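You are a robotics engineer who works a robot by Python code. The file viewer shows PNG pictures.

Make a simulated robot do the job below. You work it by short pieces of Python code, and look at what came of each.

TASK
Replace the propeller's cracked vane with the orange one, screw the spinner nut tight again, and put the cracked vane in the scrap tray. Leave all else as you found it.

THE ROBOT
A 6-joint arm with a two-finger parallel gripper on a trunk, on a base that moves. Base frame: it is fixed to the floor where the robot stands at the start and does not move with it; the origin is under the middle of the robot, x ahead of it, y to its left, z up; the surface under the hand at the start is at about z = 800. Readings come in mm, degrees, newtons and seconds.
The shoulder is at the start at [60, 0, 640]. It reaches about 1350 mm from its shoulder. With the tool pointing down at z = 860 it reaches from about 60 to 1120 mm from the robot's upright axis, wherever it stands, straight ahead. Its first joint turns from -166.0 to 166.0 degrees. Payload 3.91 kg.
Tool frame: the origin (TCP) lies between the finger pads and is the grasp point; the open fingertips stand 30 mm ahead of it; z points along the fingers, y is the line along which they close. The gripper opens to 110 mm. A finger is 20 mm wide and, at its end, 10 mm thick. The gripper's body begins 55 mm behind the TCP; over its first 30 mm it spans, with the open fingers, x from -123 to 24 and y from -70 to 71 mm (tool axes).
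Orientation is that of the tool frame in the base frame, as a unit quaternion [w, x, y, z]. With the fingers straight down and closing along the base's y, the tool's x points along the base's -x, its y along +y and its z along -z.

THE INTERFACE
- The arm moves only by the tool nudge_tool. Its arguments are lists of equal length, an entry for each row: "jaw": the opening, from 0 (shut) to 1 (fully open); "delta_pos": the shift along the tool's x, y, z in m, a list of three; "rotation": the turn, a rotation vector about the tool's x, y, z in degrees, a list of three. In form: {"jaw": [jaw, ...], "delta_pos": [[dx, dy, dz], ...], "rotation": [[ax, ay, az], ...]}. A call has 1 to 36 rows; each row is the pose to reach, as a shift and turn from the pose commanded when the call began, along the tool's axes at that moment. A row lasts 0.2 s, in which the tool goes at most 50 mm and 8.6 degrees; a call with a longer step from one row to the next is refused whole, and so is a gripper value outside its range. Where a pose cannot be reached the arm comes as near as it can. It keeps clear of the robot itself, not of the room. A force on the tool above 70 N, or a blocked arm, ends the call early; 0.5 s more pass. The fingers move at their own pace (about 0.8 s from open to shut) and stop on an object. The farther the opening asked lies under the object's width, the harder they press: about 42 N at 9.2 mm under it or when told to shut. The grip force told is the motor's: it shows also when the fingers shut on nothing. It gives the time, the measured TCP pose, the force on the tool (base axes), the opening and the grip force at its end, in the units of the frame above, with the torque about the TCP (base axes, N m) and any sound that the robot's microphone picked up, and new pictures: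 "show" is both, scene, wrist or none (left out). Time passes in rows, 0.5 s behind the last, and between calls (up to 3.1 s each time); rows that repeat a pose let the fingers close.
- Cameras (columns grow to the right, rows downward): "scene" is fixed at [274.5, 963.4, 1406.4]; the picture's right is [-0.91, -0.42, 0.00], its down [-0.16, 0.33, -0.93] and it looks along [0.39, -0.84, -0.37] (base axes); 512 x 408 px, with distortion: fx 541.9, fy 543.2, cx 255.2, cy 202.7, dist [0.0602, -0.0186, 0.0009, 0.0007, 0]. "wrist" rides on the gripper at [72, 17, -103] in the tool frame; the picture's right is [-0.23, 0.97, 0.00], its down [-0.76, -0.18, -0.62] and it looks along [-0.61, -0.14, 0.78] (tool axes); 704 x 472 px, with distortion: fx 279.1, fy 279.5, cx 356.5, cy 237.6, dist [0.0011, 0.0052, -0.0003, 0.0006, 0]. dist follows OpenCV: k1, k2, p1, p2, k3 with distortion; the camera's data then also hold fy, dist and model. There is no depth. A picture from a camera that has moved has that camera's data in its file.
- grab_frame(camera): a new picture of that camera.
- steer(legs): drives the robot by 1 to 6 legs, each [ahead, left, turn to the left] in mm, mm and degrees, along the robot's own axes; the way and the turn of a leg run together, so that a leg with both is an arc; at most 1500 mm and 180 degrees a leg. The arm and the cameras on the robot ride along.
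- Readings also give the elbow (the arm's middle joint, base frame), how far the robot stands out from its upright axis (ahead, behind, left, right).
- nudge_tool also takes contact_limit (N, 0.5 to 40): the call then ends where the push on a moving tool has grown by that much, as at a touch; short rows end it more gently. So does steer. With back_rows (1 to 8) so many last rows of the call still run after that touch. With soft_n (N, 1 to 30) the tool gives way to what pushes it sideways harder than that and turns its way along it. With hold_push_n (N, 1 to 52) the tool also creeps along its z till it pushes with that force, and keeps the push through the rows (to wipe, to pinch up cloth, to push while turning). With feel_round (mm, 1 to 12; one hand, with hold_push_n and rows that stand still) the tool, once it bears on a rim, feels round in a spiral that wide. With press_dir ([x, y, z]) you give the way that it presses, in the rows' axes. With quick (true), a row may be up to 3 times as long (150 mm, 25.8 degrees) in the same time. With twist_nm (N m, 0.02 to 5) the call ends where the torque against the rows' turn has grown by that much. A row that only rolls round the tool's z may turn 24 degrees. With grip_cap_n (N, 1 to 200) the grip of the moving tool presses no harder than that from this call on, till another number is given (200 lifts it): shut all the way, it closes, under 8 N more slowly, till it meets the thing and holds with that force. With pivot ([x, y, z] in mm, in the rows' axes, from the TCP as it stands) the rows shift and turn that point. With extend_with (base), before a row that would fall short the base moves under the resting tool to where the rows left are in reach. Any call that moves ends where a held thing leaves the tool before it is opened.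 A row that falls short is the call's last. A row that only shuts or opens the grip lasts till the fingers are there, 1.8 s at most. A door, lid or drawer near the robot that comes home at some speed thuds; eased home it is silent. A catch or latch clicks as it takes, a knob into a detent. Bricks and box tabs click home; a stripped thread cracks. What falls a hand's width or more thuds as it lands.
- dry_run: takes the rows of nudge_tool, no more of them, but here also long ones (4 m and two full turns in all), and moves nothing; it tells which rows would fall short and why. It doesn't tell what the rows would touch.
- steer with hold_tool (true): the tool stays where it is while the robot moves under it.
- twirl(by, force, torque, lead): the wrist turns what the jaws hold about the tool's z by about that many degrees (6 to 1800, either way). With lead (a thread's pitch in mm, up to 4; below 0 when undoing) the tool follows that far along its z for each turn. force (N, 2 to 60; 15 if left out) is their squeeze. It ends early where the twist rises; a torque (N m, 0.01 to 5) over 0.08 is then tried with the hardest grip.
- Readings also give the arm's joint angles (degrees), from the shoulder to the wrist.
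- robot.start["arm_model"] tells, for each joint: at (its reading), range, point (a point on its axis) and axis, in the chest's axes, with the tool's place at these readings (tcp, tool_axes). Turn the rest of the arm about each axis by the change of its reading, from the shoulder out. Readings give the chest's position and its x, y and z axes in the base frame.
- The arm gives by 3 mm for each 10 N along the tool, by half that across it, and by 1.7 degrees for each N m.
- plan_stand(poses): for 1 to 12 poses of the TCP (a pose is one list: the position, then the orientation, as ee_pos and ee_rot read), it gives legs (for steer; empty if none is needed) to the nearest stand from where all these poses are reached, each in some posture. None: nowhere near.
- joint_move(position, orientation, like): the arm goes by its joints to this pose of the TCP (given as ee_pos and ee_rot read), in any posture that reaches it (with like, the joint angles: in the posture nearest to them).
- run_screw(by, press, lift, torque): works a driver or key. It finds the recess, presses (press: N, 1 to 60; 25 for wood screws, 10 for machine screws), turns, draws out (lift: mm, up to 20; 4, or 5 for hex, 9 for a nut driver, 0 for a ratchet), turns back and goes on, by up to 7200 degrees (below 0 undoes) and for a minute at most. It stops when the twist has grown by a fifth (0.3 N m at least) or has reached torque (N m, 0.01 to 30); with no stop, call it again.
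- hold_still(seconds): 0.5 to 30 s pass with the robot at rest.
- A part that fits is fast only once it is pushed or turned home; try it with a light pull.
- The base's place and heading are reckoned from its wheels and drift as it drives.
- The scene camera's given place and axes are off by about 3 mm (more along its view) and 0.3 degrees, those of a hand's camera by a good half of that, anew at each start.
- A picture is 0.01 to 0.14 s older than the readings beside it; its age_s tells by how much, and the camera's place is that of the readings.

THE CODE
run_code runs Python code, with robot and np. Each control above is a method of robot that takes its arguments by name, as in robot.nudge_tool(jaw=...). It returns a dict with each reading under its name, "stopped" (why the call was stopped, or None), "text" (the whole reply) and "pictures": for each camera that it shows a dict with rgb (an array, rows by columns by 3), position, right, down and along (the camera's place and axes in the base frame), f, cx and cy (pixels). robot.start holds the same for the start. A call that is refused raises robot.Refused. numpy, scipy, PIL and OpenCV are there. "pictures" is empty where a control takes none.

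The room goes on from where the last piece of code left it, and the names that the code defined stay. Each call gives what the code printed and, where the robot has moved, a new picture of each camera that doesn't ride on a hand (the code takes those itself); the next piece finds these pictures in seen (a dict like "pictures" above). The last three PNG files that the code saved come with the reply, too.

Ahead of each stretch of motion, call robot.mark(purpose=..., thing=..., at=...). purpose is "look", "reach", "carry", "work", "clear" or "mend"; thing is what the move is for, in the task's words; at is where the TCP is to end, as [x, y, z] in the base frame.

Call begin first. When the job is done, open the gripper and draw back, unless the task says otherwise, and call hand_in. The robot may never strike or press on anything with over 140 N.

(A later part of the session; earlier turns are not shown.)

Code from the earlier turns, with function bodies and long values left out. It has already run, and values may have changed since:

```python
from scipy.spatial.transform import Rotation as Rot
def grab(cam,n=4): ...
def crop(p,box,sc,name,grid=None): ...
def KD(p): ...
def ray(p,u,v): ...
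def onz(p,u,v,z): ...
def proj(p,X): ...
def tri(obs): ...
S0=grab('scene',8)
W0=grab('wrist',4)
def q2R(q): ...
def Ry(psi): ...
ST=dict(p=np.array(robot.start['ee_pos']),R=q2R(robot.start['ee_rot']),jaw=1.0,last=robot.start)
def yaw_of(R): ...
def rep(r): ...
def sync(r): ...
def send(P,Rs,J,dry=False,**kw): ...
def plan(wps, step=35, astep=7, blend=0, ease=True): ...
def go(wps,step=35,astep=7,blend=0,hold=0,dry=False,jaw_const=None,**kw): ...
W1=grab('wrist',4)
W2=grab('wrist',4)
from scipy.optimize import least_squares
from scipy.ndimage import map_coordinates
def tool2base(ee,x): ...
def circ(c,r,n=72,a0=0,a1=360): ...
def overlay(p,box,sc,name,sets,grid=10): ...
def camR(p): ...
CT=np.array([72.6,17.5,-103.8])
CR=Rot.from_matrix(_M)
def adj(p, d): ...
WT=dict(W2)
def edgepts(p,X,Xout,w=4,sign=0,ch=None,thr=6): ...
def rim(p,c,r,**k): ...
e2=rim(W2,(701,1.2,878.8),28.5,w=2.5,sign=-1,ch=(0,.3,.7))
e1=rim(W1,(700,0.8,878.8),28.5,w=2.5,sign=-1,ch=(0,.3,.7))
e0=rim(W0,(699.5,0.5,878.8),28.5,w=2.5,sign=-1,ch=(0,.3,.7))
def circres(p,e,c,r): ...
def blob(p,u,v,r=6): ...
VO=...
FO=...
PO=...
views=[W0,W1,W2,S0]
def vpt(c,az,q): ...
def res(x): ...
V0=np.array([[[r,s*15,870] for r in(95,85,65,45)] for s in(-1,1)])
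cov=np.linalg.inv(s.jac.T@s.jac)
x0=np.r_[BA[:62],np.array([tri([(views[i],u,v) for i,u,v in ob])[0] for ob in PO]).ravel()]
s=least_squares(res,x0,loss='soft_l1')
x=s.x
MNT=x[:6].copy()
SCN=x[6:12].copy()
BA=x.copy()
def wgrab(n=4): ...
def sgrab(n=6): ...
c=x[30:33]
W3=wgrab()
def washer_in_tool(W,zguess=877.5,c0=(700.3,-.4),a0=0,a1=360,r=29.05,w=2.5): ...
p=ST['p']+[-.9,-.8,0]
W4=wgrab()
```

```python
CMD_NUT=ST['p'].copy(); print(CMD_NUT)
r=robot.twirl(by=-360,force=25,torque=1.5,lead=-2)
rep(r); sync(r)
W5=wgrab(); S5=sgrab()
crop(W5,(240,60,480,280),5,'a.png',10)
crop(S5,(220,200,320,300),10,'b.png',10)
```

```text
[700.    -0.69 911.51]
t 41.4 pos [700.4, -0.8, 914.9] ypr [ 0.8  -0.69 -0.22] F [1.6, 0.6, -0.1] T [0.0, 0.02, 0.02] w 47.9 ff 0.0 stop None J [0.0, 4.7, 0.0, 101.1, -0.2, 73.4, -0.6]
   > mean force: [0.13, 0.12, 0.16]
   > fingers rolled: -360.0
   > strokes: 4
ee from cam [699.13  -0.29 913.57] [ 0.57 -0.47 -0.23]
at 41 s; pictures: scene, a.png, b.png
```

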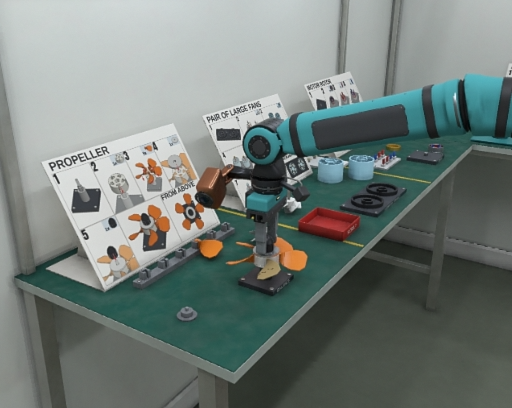

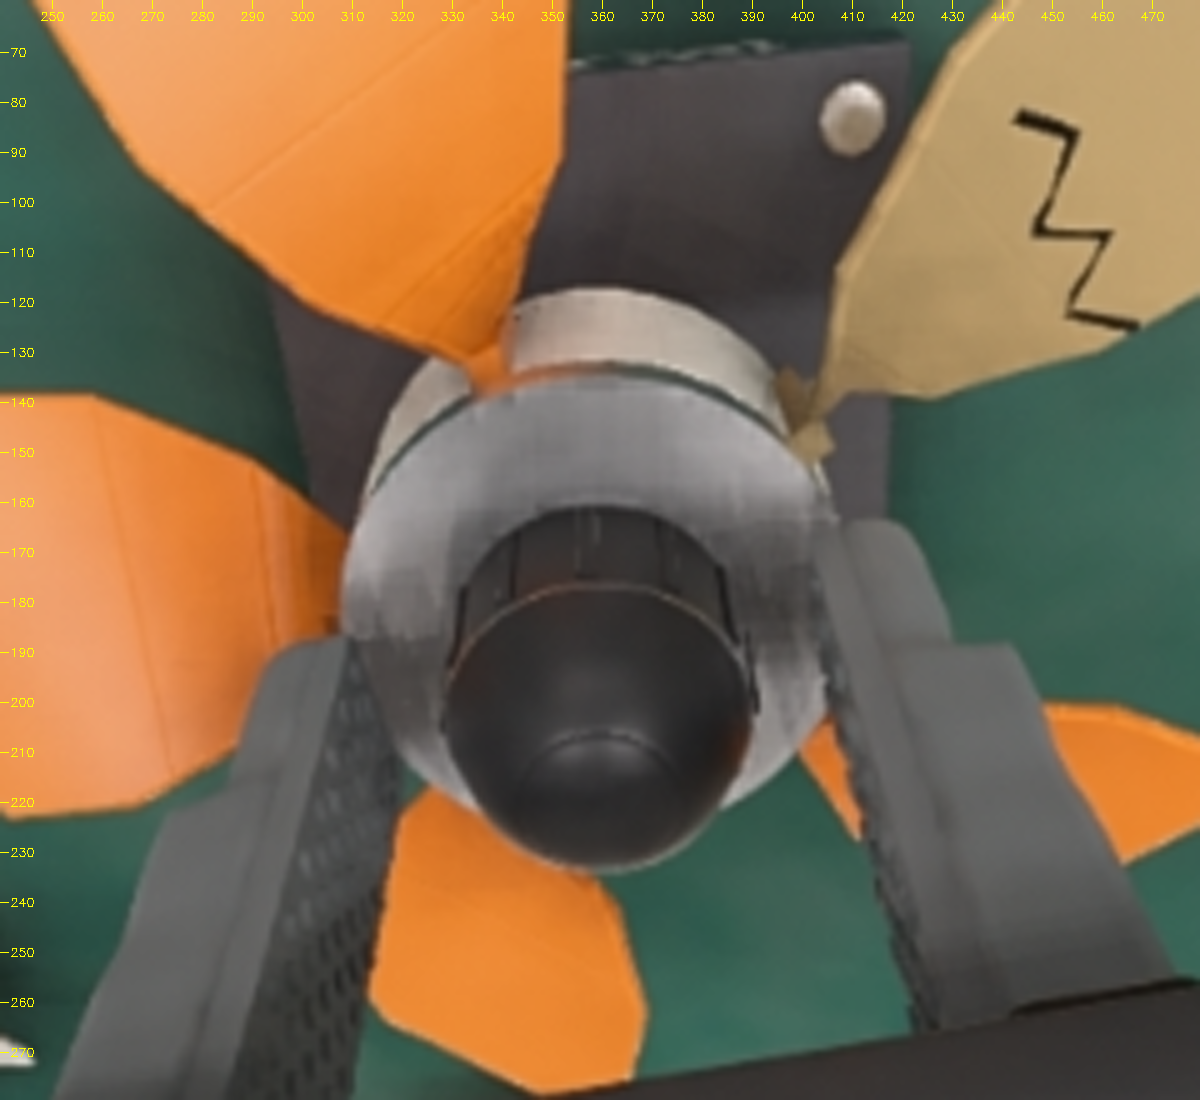

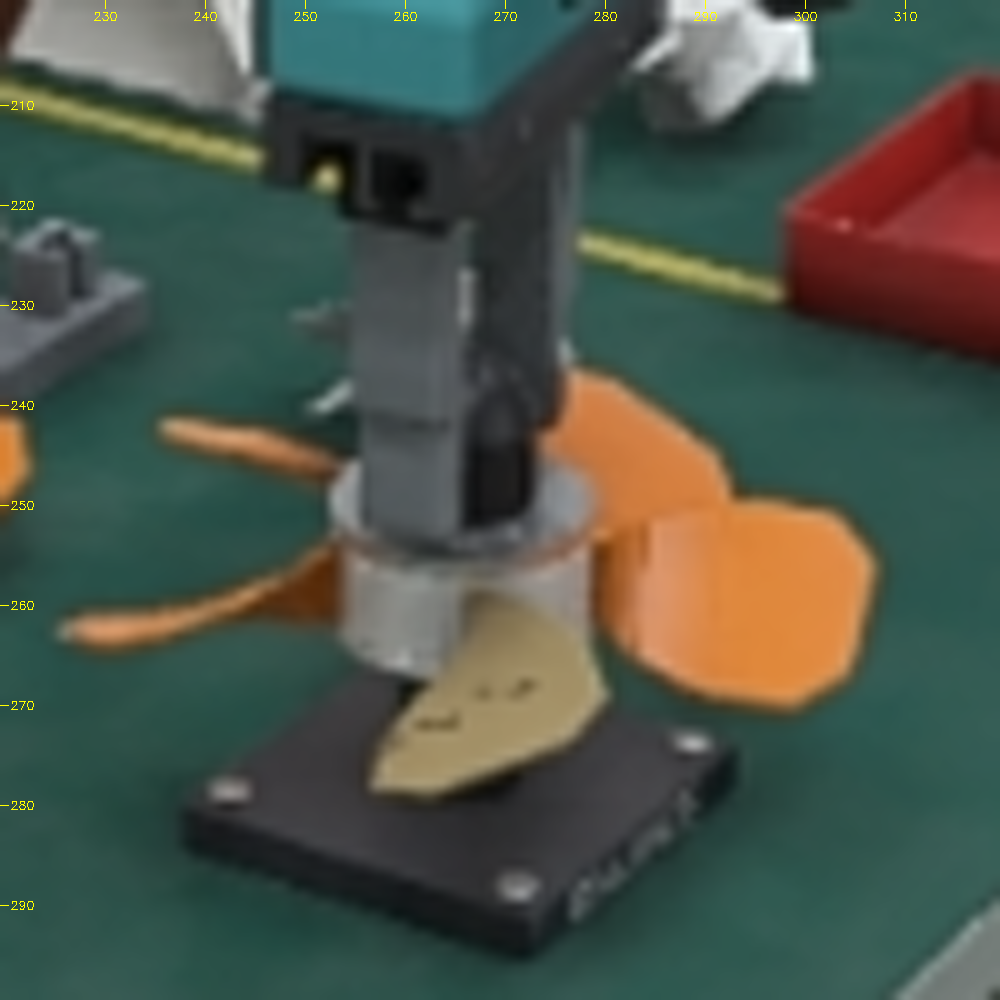

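```python
def nutfit(W):
    cc=washer_in_tool(W,a0=120,a1=240,w=3.5)
    out=[]
    # near bottom edge of nut
    for z0 in (878.5,):
        X=circ((cc[0],cc[1],z0),16,30,150,235);Xo=circ((cc[0],cc[1],z0),17,30,150,235)
        e=edgepts(W,X,Xo,w=4,sign=1)
        s=least_squares(lambda x:circres(W,e,(cc[0],cc[1],x[0]),15.7),[z0],loss='soft_l1',f_scale=.2); out.append(s.x[0])
    # shoulder line: vertical profile
    g=W['rgb'].astype(float)[:,:,0]
    for yy in (-4,0,4):
        zs=np.arange(892,905,.05); X=np.c_[np.full_like(zs,cc[0]-np.sqrt(15.5**2-yy**2)),np.full_like(zs,cc[1]+yy),zs]; uv=proj(W,X)
        v=map_coordinates(g,[uv[:,1],uv[:,0]],order=3); out.append(zs[v.argmax()])
    print(np.round(out,2))
for W in (W3,W4,W5): nutfit(W)
```

```text
59 0.09617487154040257 c [700.12   0.76 877.5 ] tool [ 0.5  -0.43 34.17]
[876.59 894.55 894.4  894.95]
27 0.14612473526361633 c [698.55   0.86 877.5 ] tool [ 0.65  0.32 34.03]
[876.6  894.65 894.65 895.15]
59 0.1542808970187687 c [699.34   0.25 877.5 ] tool [ 0.08  0.69 36.07]
[877.65 895.65 895.5  895.9 ]
at 41 s; pictures: none, as the robot has not moved
```

```python
r=robot.twirl(by=-1800,force=20,lead=-1.25)
rep(r); sync(r)
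W6=wgrab(); S6=sgrab()
crop(W6,(240,60,480,280),5,'a.png',10)
crop(S6,(220,200,320,300),10,'b.png',10)
```

```text
t 104.5 pos [699.9, -0.4, 918.7] ypr [151.04  -0.7    0.41] F [0.7, -0.2, -0.1] T [-0.01, 0.0, -0.01] w 47.4 ff 0.0 stop None J [0.1, 4.6, 0.0, 100.9, 0.3, 73.6, -151.2]
   > mean force: [-0.16, 0.29, 0.19]
   > fingers rolled: -870.0
   > strokes: 6
ee from cam [699.88   0.58 918.35] [151.01  -0.83   0.27]
at 105 s; pictures: scene, a.png, b.png
```

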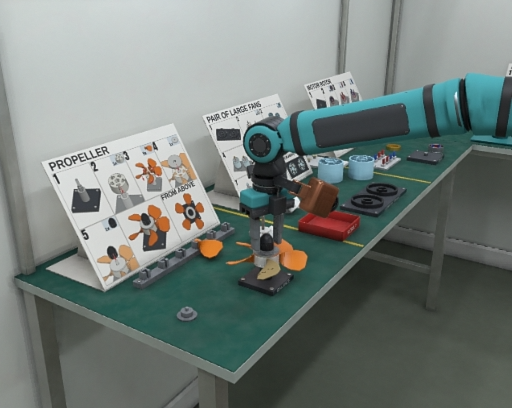

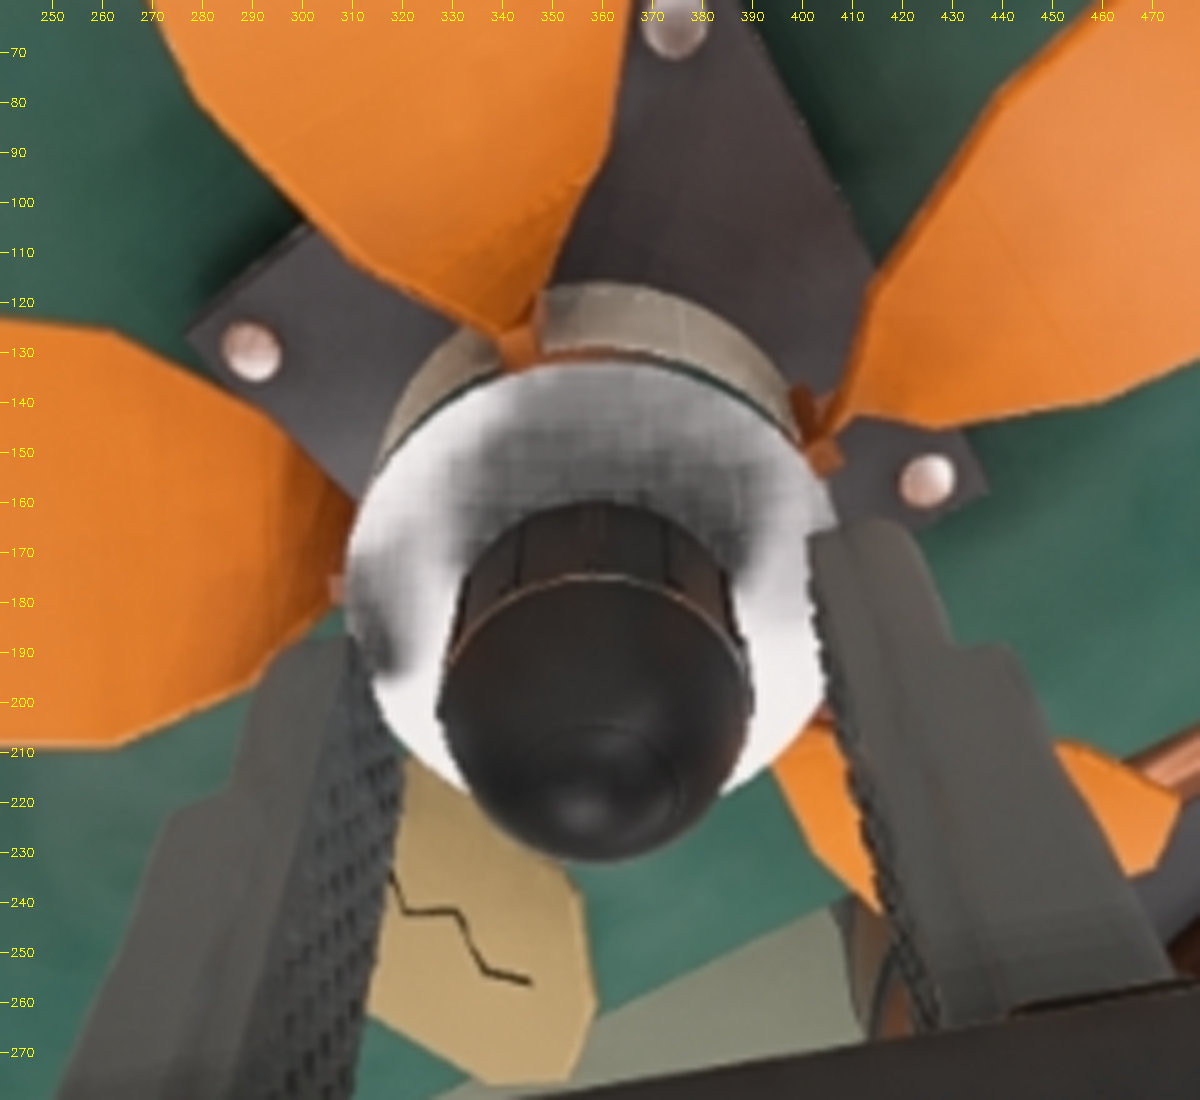

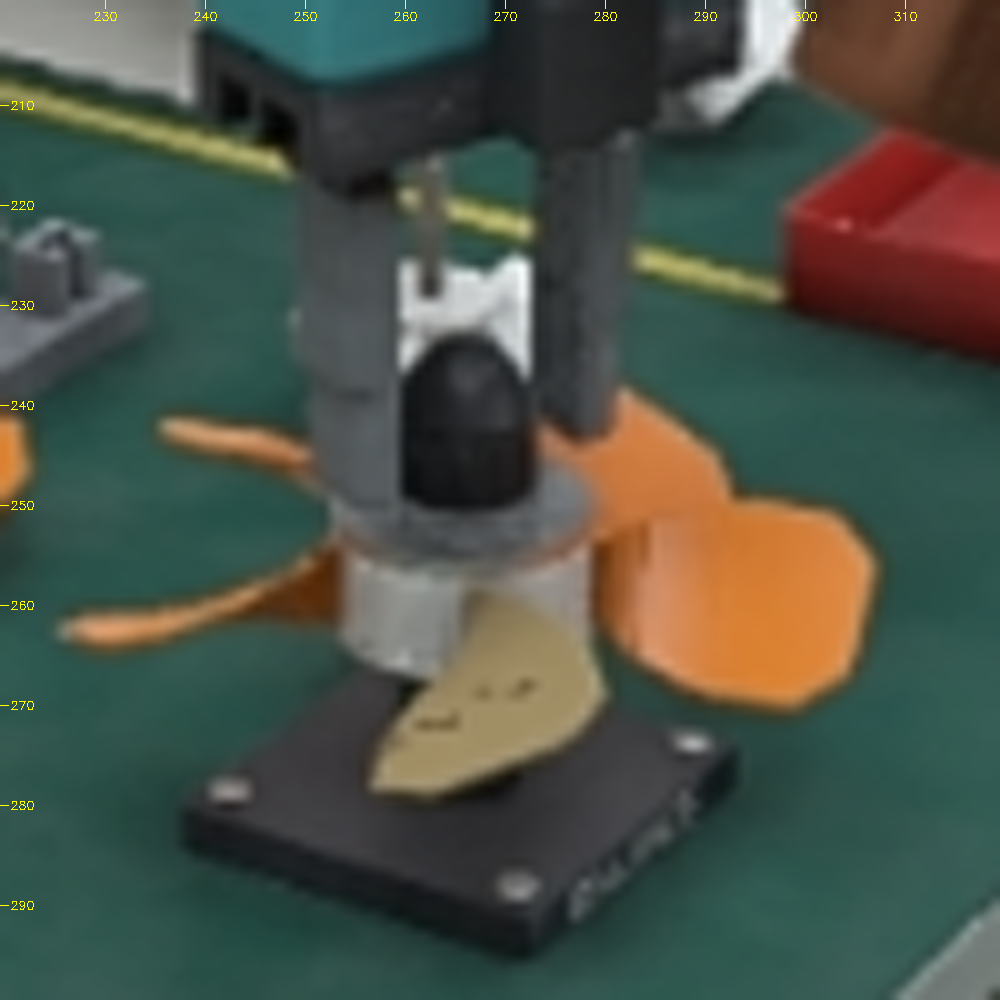

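```python
def nutfit(W):
    psi=yaw_of(W['ee'][1])[0]
    cc=washer_in_tool(W,a0=120+psi,a1=240+psi,w=3.5)
    out=[]
    g=W['rgb'].astype(float)[:,:,0]; Rz=Rot.from_euler('z',psi,degrees=True)
    for yy in (-4,0,4):
        zs=np.arange(892,912,.05); X=Rz.apply(np.c_[np.full_like(zs,-np.sqrt(15.5**2-yy**2)),np.full_like(zs,yy),zs])+[cc[0],cc[1],0]; uv=proj(W,X)
        v=map_coordinates(g,[uv[:,1],uv[:,0]],order=3); out.append(zs[v.argmax()])
    print(np.round(out,2))
for W in (W3,W5,W6): nutfit(W)
print(r['text'])
```

```text
59 0.10310532978094769 c [700.12   0.76 877.5 ] tool [ 0.5  -0.43 34.17]
[894.5  894.4  894.95]
59 0.1459036519200413 c [699.34   0.29 877.5 ] tool [ 0.07  0.73 36.07]
[895.55 895.45 895.95]
60 0.09221980404142924 c [700.    0.4 877.5] tool [-0.23  0.55 40.85]
[898.7  899.15 899.05]
t: 104.5
ee_pos: [699.9, -0.4, 918.7]
ee_rot: [-0.005, 0.968, -0.25, 0.005]
force: [0.7, -0.2, -0.1]
mean force: [-0.16, 0.29, 0.19]
ft_torque: [-0.01, 0.0, -0.01]
gripper_width: 47.4
finger_force: 0.0
joint angles: [0.1, 4.6, 0.0, 100.9, 0.3, 73.6, -151.2]
elbow: [152.1, 0.6, 1226.5]
robot x, y, heading: [0.6, 1.4, -0.1]
stands out: [779.0, 305.0, 305.0, 305.0]
chest position: [62.1, -0.1, 639.5]
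chest axes: [[1.0, 0.0, -0.0034], [0.0, 1.0, 0.0], [0.0034, 0.0, 1.0]]
fingers rolled: -870.0
strokes: 6
at 105 s; pictures: none, as the robot has not moved
```

```python
def resync(W):
    r=W['rd']; pa=np.array(r['ee_pos']);Ra=q2R(r['ee_rot'])
    ST['p']=(pa+W['ee'][0])/2; ST['R']=Rot.concatenate([Ra,W['ee'][1]]).mean(); ST['jaw']=r['gripper_width']/110
resync(W6); print(ST['p'],yaw_of(ST['R']))
p=np.array([699.9,0.2,916.6])
send([p]*2,[Ry(151)]*2,[40/110]*2)
r=robot.twirl(by=-1800,force=20,lead=-1.25)
rep(r); sync(r)
W7=wgrab(); S7=sgrab()
crop(W7,(240,60,480,280),5,'a.png',10)
crop(S7,(220,200,320,300),10,'b.png',10)
nutfit(W7)
```

```text
[699.89   0.09 918.53] [151.03  -0.76   0.34]
t 105.1 pos [699.4, -0.3, 916.0] ypr [150.93  -0.14   0.08] F [0.6, -0.1, 0.7] T [-0.01, 0.0, 0.0] w 39.7 ff 0.0 stop None J [0.0, 4.8, 0.0, 100.7, 0.1, 74.1, -151.1]
   > joints allow a turn about the tool's z of: [320.0, -20.0]
t 169.6 pos [698.6, 0.6, 919.7] ypr [49.03  0.06 -0.15] F [0.6, 0.2, 0.0] T [0.01, -0.01, -0.01] w 46.8 ff 0.0 stop None J [-0.1, 4.8, 0.0, 100.5, -0.2, 74.6, -49.0]
   > mean force: [-0.2, -0.15, 0.25]
   > fingers rolled: -619.0
   > strokes: 6
ee from cam [700.06   0.8  918.33] [49.15  0.09 -0.37]
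60 0.1574994878216174 c [700.34   0.51 877.5 ] tool [-0.2  -0.28 40.83]
[900.15 899.95 900.45]
at 170 s; pictures: scene, a.png, b.png
```

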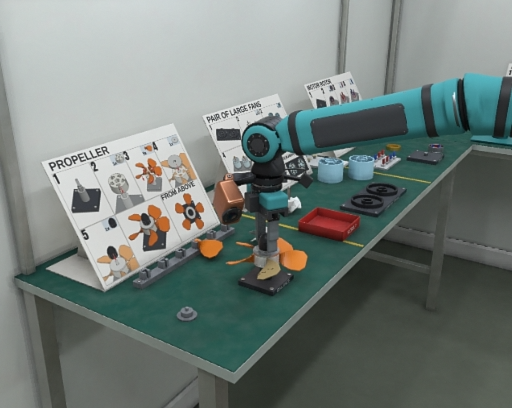

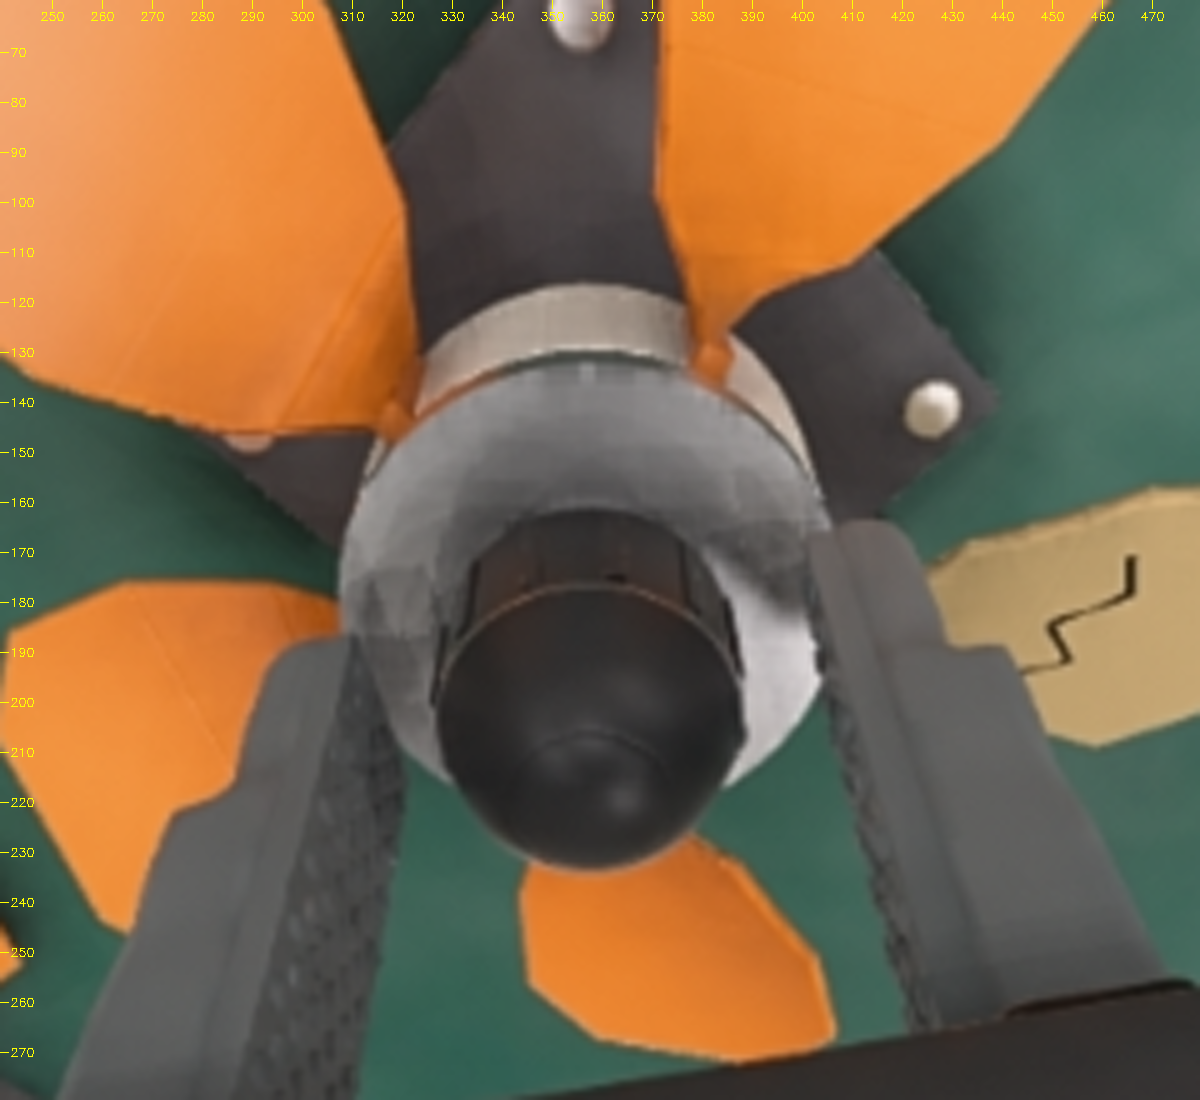

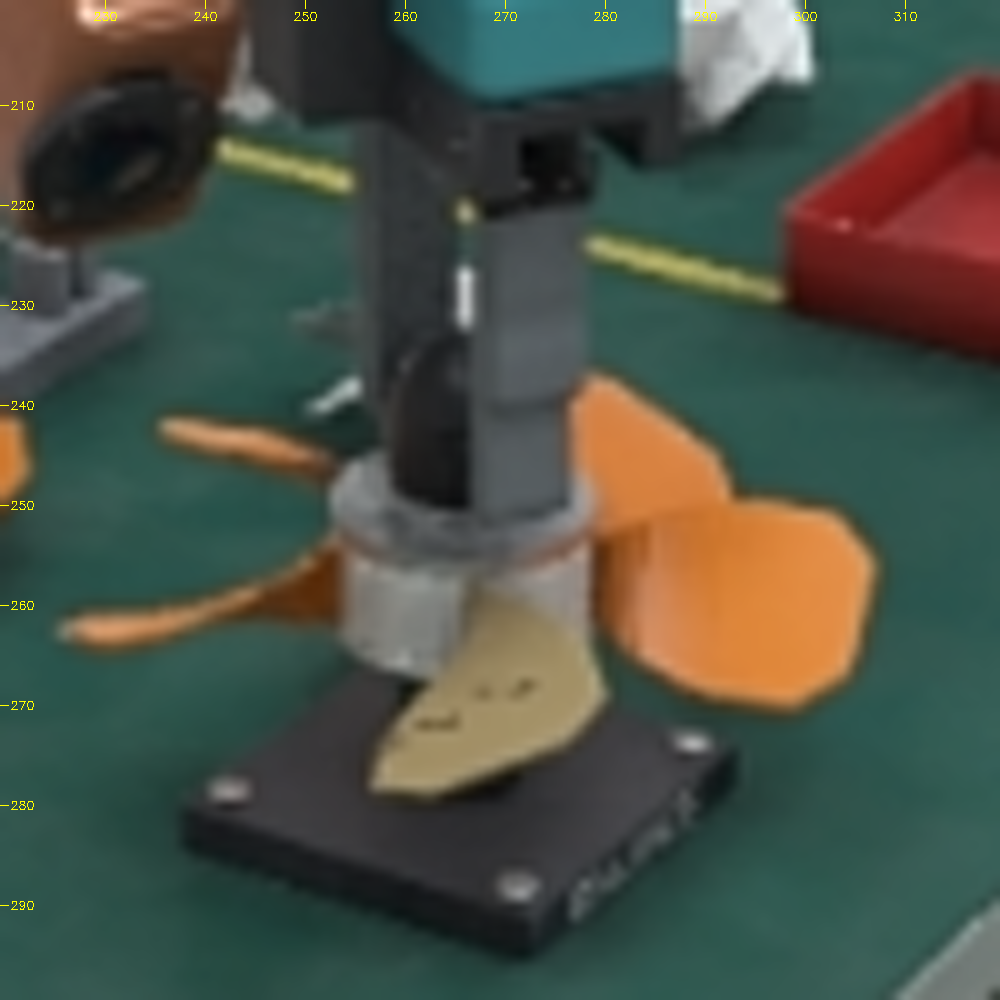

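```python
r=robot.twirl(by=-1800,force=20,lead=-1.25)
rep(r); sync(r)
W8=wgrab(); S8=sgrab()
crop(W8,(240,60,480,280),5,'a.png',10)
crop(S8,(220,200,320,300),10,'b.png',10)
nutfit(W8)
```

```text
t 188.3 pos [700.3, -0.6, 924.9] ypr [149.04   0.    -0.  ] F [-0.1, 0.0, -0.5] T [0.01, -0.01, 0.0] w 30.4 ff 19.7 stop it has come off its thread and is still held J [0.0, 4.6, 0.0, 100.1, 0.0, 75.0, -149.1]
   > fingers rolled: -280.0
   > strokes: 3
   > stopped: it has come off its thread and is still held
ee from cam [699.19   1.35 924.67] [149.16  -0.25   0.  ]
35 0.08362705359954005 c [699.63   1.41 877.5 ] tool [ 0.18 -0.18 47.17]
[906.15 906.2  905.65]
at 188 s; pictures: scene, a.png, b.png
```

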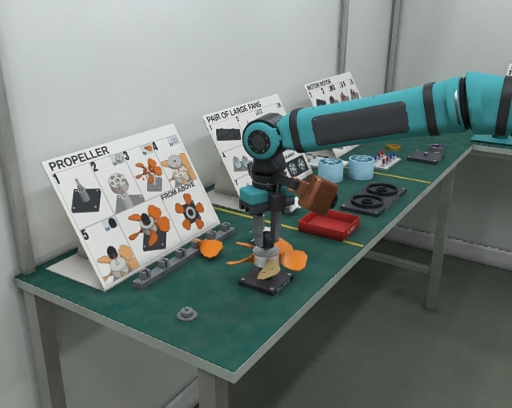

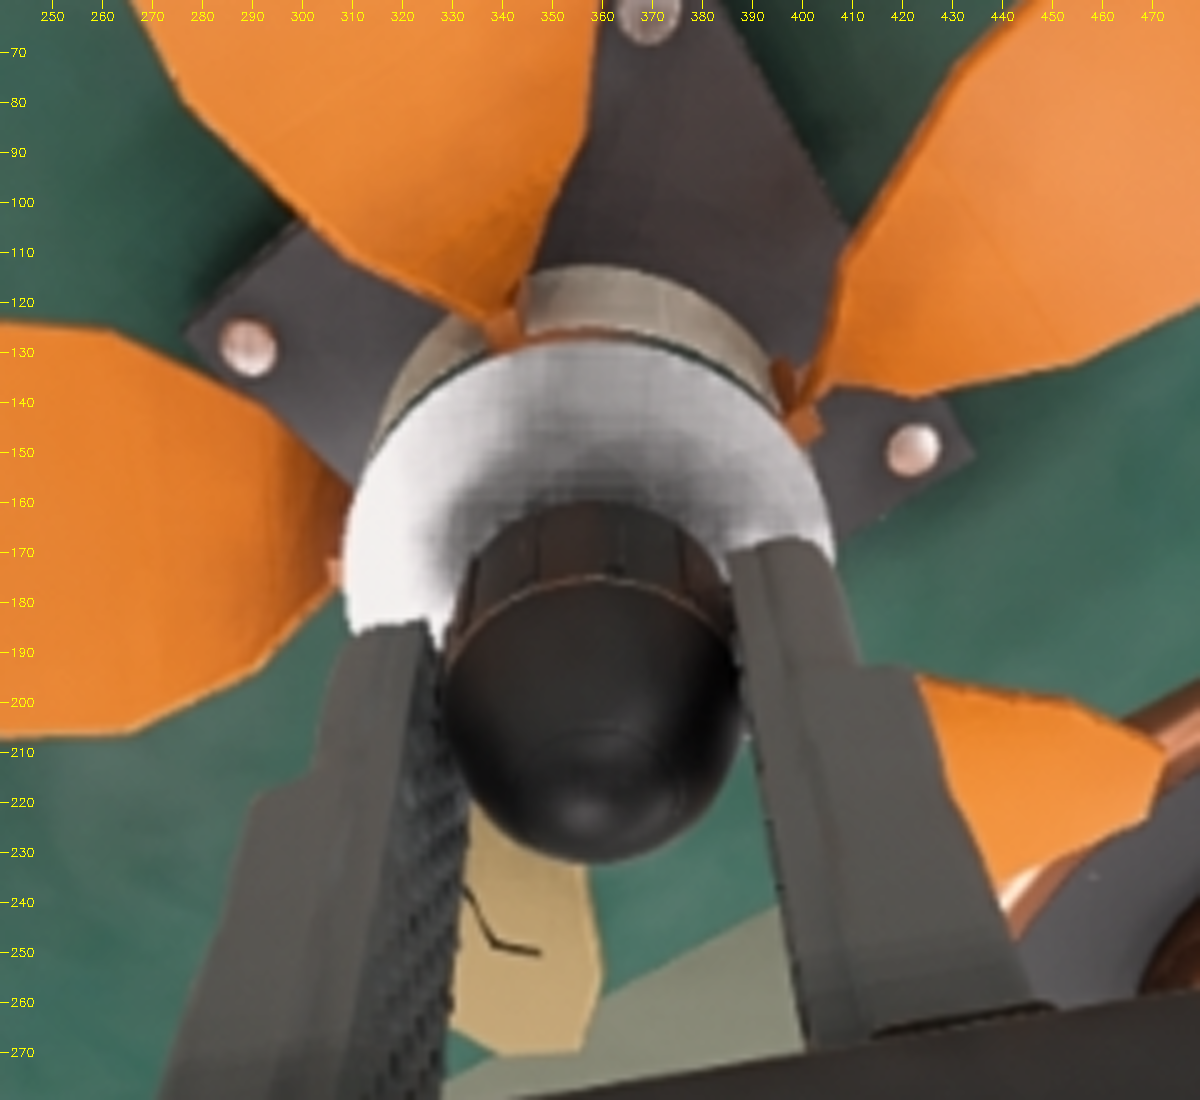

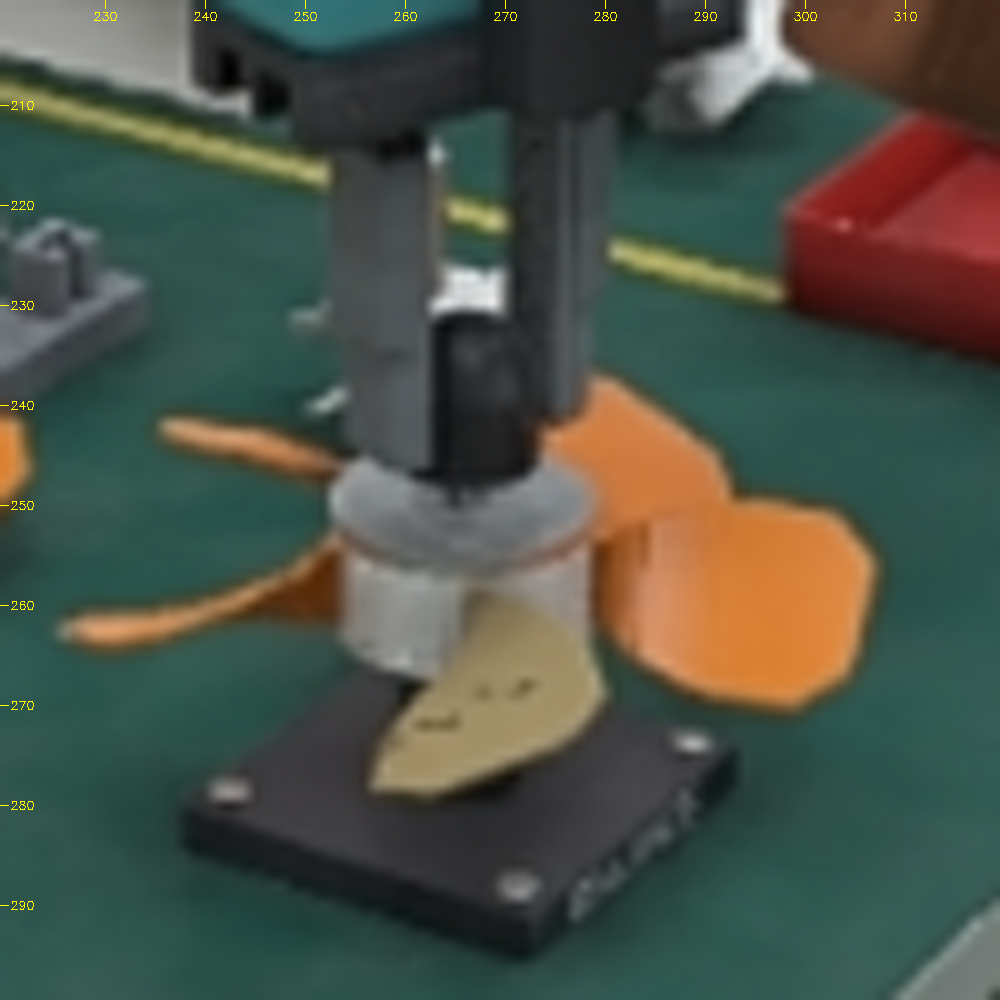

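```python
resync(W8); print(ST['p'],yaw_of(ST['R'])); NUT_OFF=(ST['p'].copy(),ST['R'])
robot.mark(purpose='carry',thing='spinner nut',at=[700,175,836])
p0=ST['p'].copy()
P1,R1,J1=plan([(p0+[0,0,22],None,None)],step=11,ease=False)
sv=dict(ST); ST['p']=P1[-1]
P2,R2,J2=plan([(p0+[0,0,40],None,None),((700,150,950),Ry(149),None),((700,175,900),None,None),((700,175,843),None,None)],step=30,blend=.7)
ST.update(sv)
r=send(P1+P2,R1+R2,[0]*len(P1+P2),grip_cap_n=20)
W9=wgrab()
crop(W9,(0,0,704,330),2,'a.png',50)
```

```text
[699.74   0.37 924.79] [149.1   -0.12   0.  ]
t 191.8 pos [700.6, 171.3, 843.2] ypr [149.15   0.03  -0.11] F [1.5, 0.0, -0.5] T [0.0, 0.02, 0.0] w 30.4 ff 19.5 stop None J [-15.0, 8.7, 0.0, 103.9, -0.1, 67.1, -134.1]
   > joints allow a turn about the tool's z of: [300.0, -30.0]
ee from cam [699.28 171.58 842.74] [149.16  -0.3   -0.09]
at 192 s; pictures: scene, a.png
```

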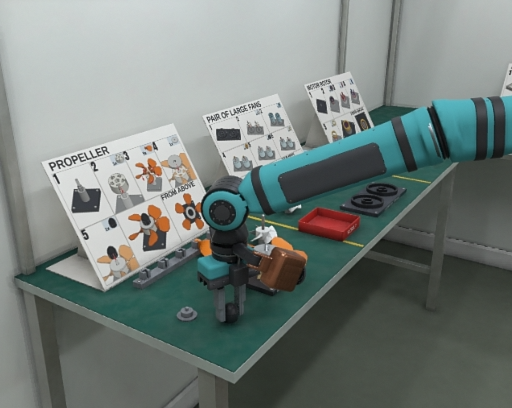

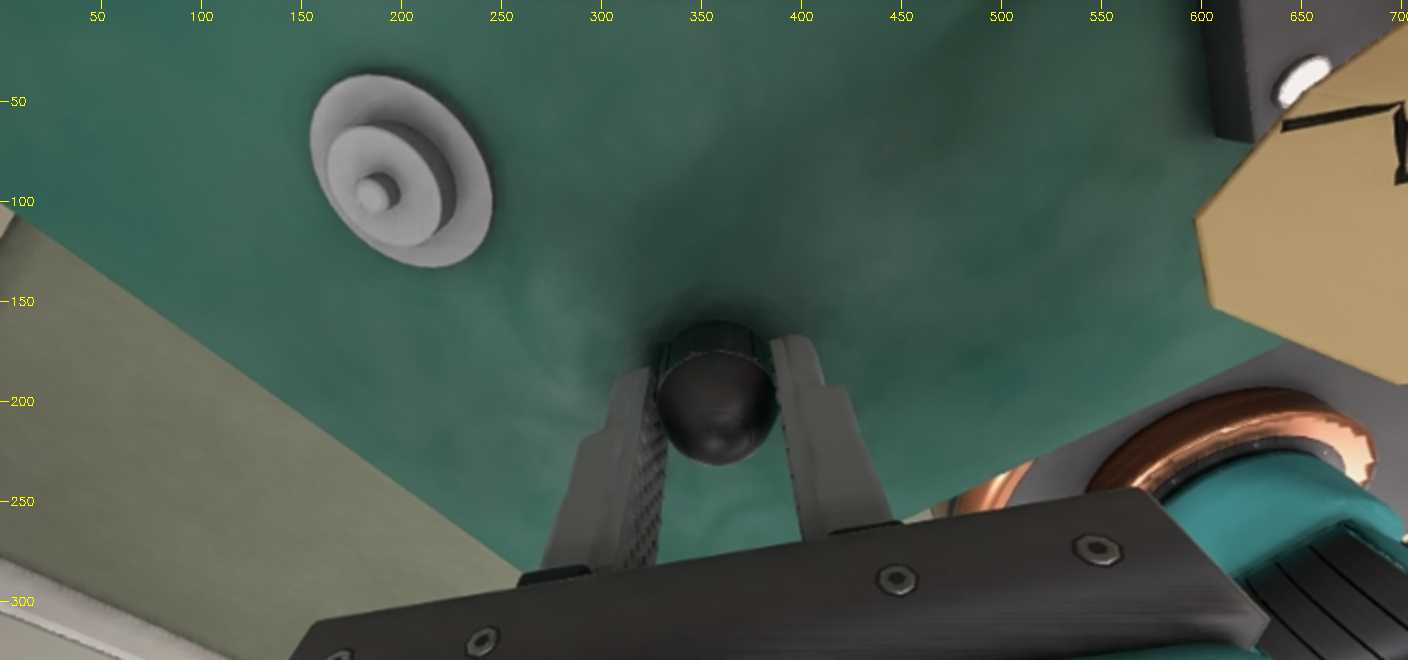

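```python
print(r['text']); print(P2[-3:])
resync(W9)
p=ST['p'].copy()
r=send([p-[0,0,z] for z in (3,5,6.5,8,9.5,11)],[ST['R']]*6,[0]*6,contact_limit=3)
W10=wgrab()
crop(W10,(130,20,460,260),4,'a.png',10)
```

```text
t: 191.8
ee_pos: [700.6, 171.3, 843.2]
ee_rot: [0.001, 0.964, -0.266, 0.0]
force: [1.5, 0.0, -0.5]
ft_torque: [0.0, 0.02, 0.0]
gripper_width: 30.4
finger_force: 19.5
joint angles: [-15.0, 8.7, 0.0, 103.9, -0.1, 67.1, -134.1]
elbow: [191.2, 35.5, 1218.0]
joints allow a turn about the tool's z of: [300.0, -30.0]
robot x, y, heading: [0.6, 1.4, -0.1]
stands out: [779.0, 305.0, 305.0, 305.0]
chest position: [62.2, 0.4, 639.5]
chest axes: [[1.0, 0.0, -0.0036], [0.0, 1.0, -0.0007], [0.0036, 0.0007, 1.0]]
[array([700.  , 174.8 , 885.14]), array([700.  , 175.  , 857.06]), array([700., 175., 843.])]
t 193.6 pos [699.1, 174.0, 837.1] ypr [149.15   0.03  -0.11] F [-0.3, 0.2, 2.1] T [0.03, -0.01, -0.01] w 30.4 ff 20.0 stop stopped in row 6: the force on the tool changed by as much as was asked; the commanded pose now lies on the row's line, as far along as the tool got J [-15.3, 8.9, 0.0, 104.4, -0.1, 66.3, -133.9]
   > joints allow a turn about the tool's z of: [300.0, -30.0]
   > stopped in row 6: the force on the tool changed by as much as was asked; the commanded pose now lies on the row's line, as far along as the tool got
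ee from cam [698.77 175.26 835.44] [149.14  -0.17  -0.11]
at 194 s; pictures: scene, a.png
```

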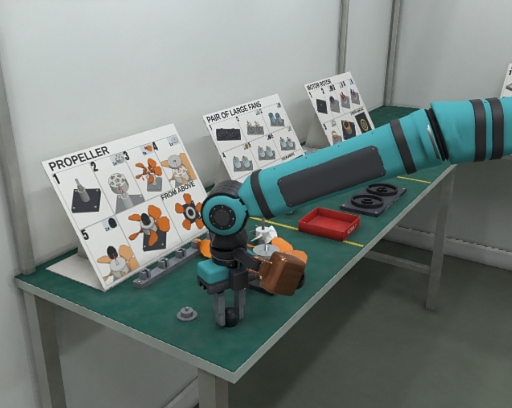

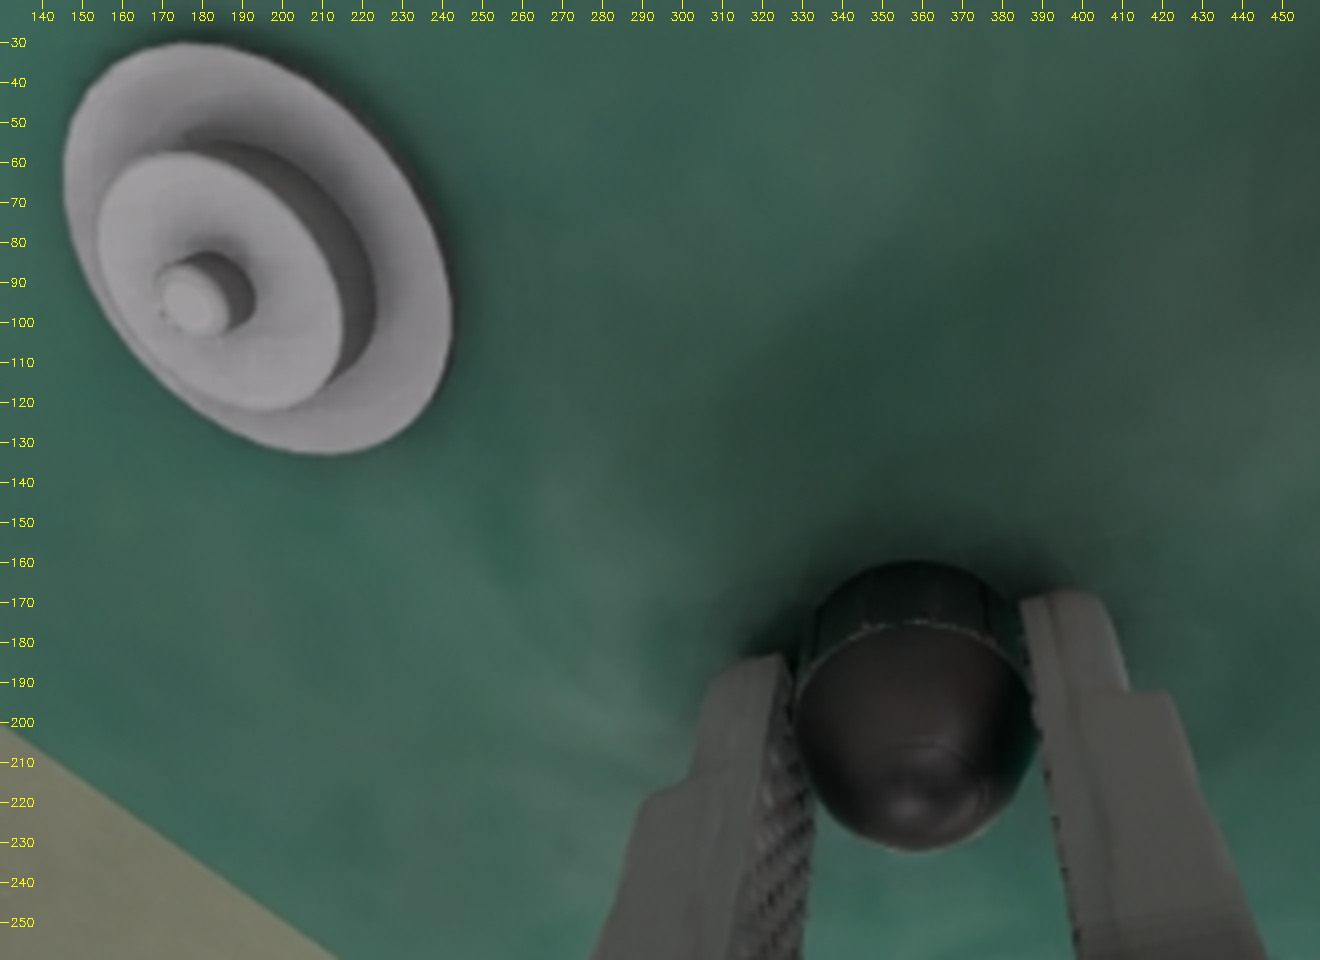

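```python
resync(W10); NUT_SET=(ST['p'].copy(),ST['R']); print(NUT_SET[0])
ST['p']=np.array([700,175,835.8]); ST['R']=Ry(149); p=ST['p'].copy()
robot.mark(purpose='clear',thing='spinner nut',at=[700,175,885])
r=send([p,p+[0,0,6],p+[0,0,22]],[ST['R']]*3,[48/110]*3)
W11=wgrab()
robot.mark(purpose='reach',thing='disc under the spinner nut',at=[700,0,905])
r=go([((700,172,900),None,50),((700,130,945),None,56),((700,10,945),Ry(153),70),((700,0.3,925),Ry(153),70)],step=30,blend=.7,hold=1)
W12=wgrab(); S12=sgrab()
washer_in_tool(W12)
crop(W12,(240,60,480,280),5,'a.png',10)
crop(S12,(240,225,295,275),20,'b.png',5)
crop(W11,(130,20,460,260),3,'c.png',10)
```

```text
[698.93 174.63 836.27]
t 195.0 pos [699.8, 174.5, 857.6] ypr [149.15   0.03  -0.11] F [0.7, -0.1, 0.3] T [-0.03, 0.0, 0.0] w 47.8 ff 0.0 stop None J [-15.3, 8.4, 0.0, 102.7, -0.1, 68.6, -133.8]
   > joints allow a turn about the tool's z of: [300.0, -30.0]
ee from cam [699.61 175.92 857.  ] [149.25  -0.2   -0.24]
t 198.0 pos [700.7, -3.2, 925.1] ypr [153.18  -0.36   0.03] F [-1.0, 0.2, -0.1] T [-0.02, 0.03, 0.0] w 69.8 ff 0.0 stop None J [0.2, 4.7, 0.0, 99.9, -0.1, 74.9, -153.4]
   > joints allow a turn about the tool's z of: [320.0, -20.0]
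ee from cam [700.66  -1.19 924.38] [153.28  -0.4   -0.15]
43 0.31800103462028595 c [700.18   1.14 877.5 ] tool [-1.82 -1.82 46.87]
at 198 s; pictures: scene, a.png, b.png, c.png
```

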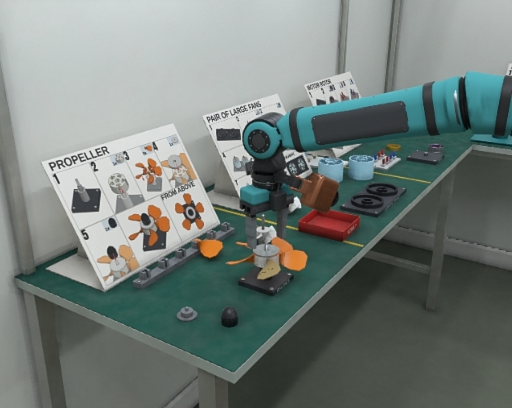

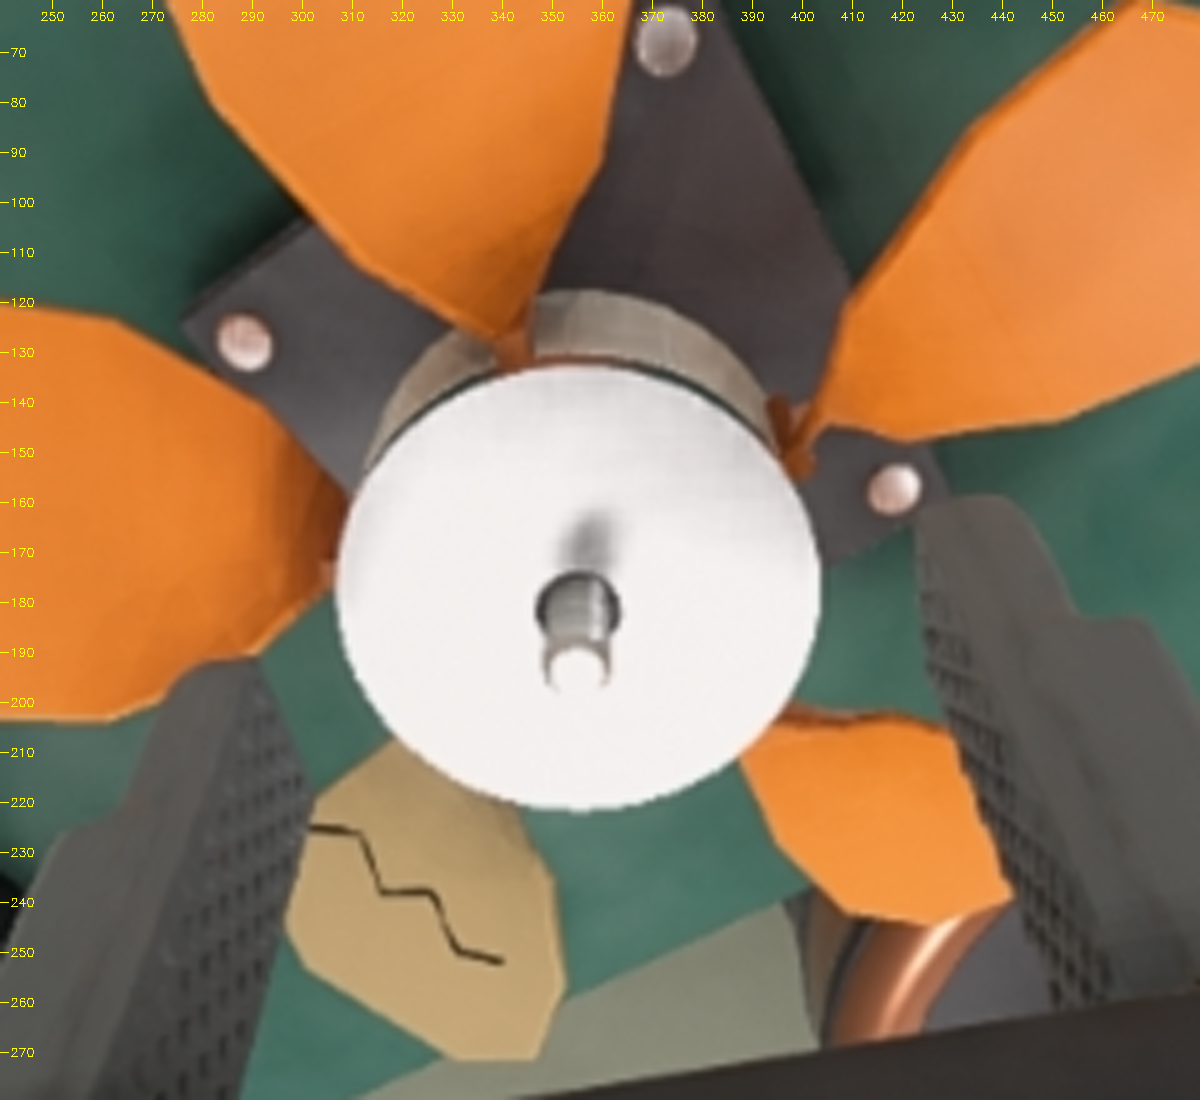

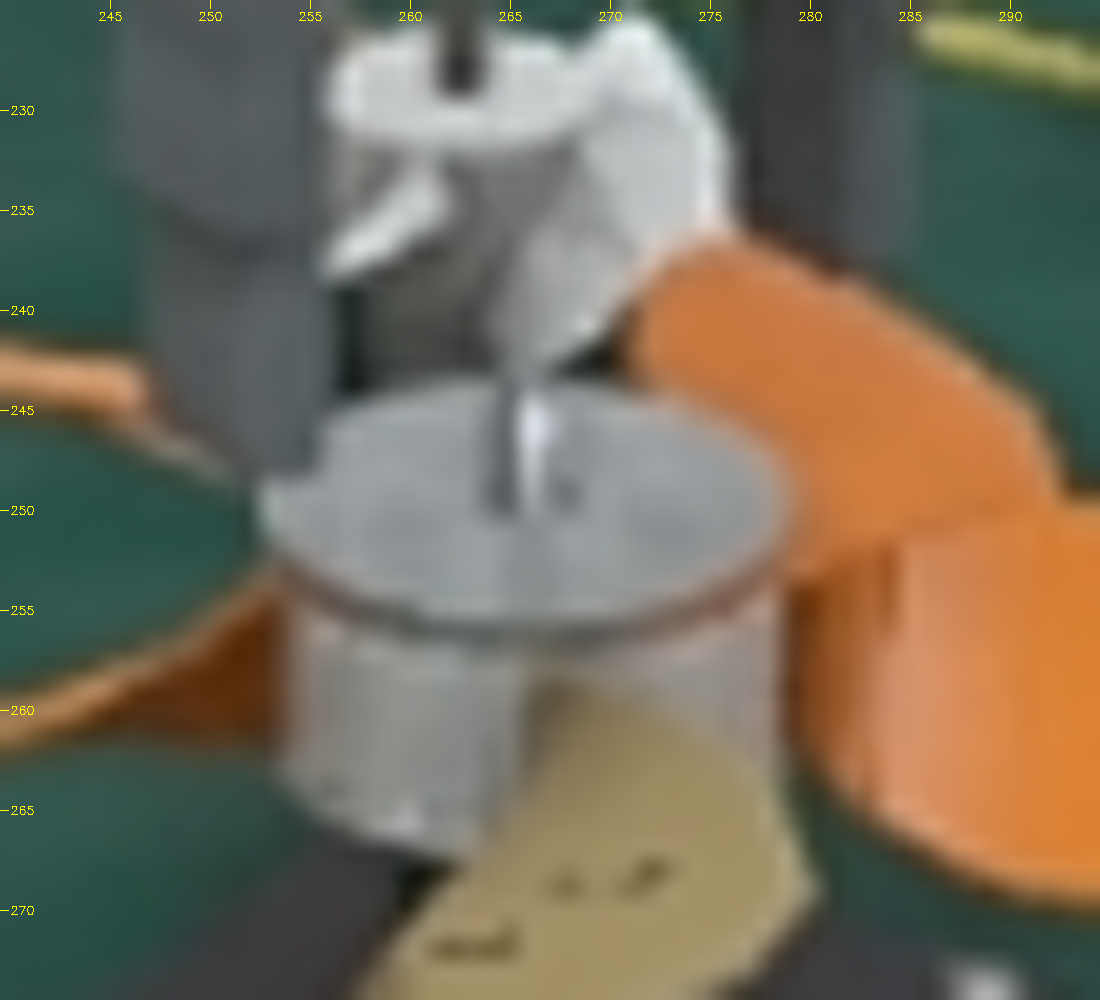

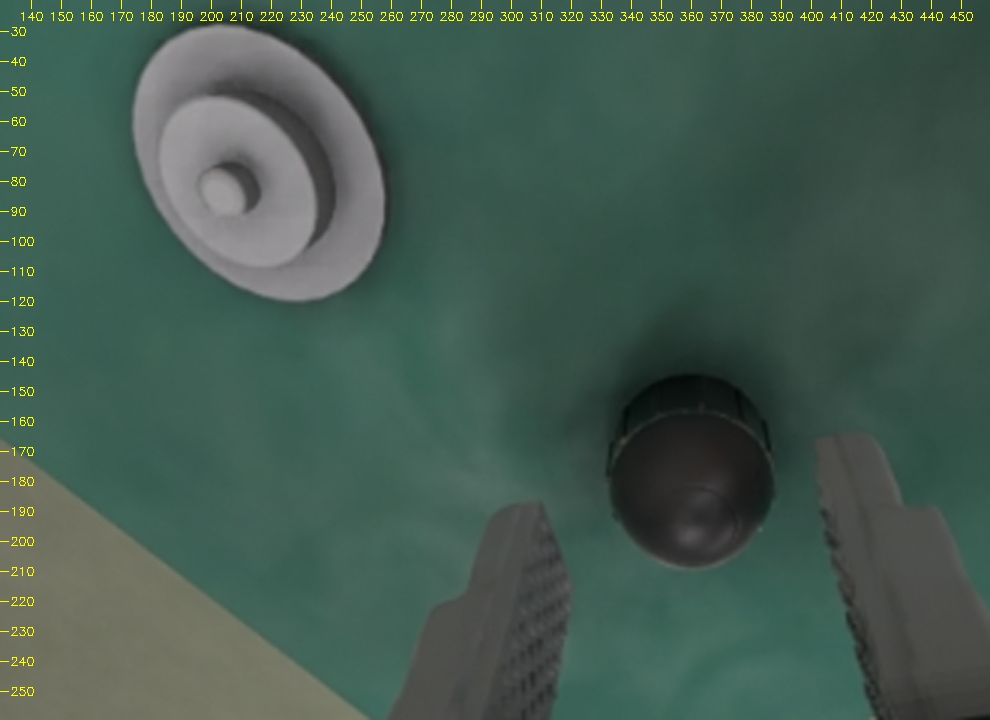

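```python
r=go([((700.2,0.3,904.8),Ry(153),66)],step=5,hold=1,contact_limit=4)
W13=wgrab(); 
cc=washer_in_tool(W13,a0=273,a1=393)
overlay(W13,(240,80,480,280),5,'a.png',[circ(cc,29.05),circ(cc-[0,0,3.5],29.05)])
S13=sgrab();crop(S13,(240,225,295,275),20,'b.png',5)
```

```text
t 199.7 pos [701.7, -0.9, 905.7] ypr [153.18  -0.11  -0.03] F [0.1, 0.5, 0.6] T [0.0, 0.0, 0.04] w 66.9 ff 0.1 stop None J [0.1, 5.2, 0.0, 101.5, -0.1, 73.0, -153.3]
   > joints allow a turn about the tool's z of: [320.0, -20.0]
ee from cam [702.3    1.04 904.53] [153.25  -0.25  -0.15]
47 0.9199568622828053 c [700.56   0.03 877.5 ] tool [-1.23  1.67 27.02]
at 200 s; pictures: scene, a.png, b.png
```

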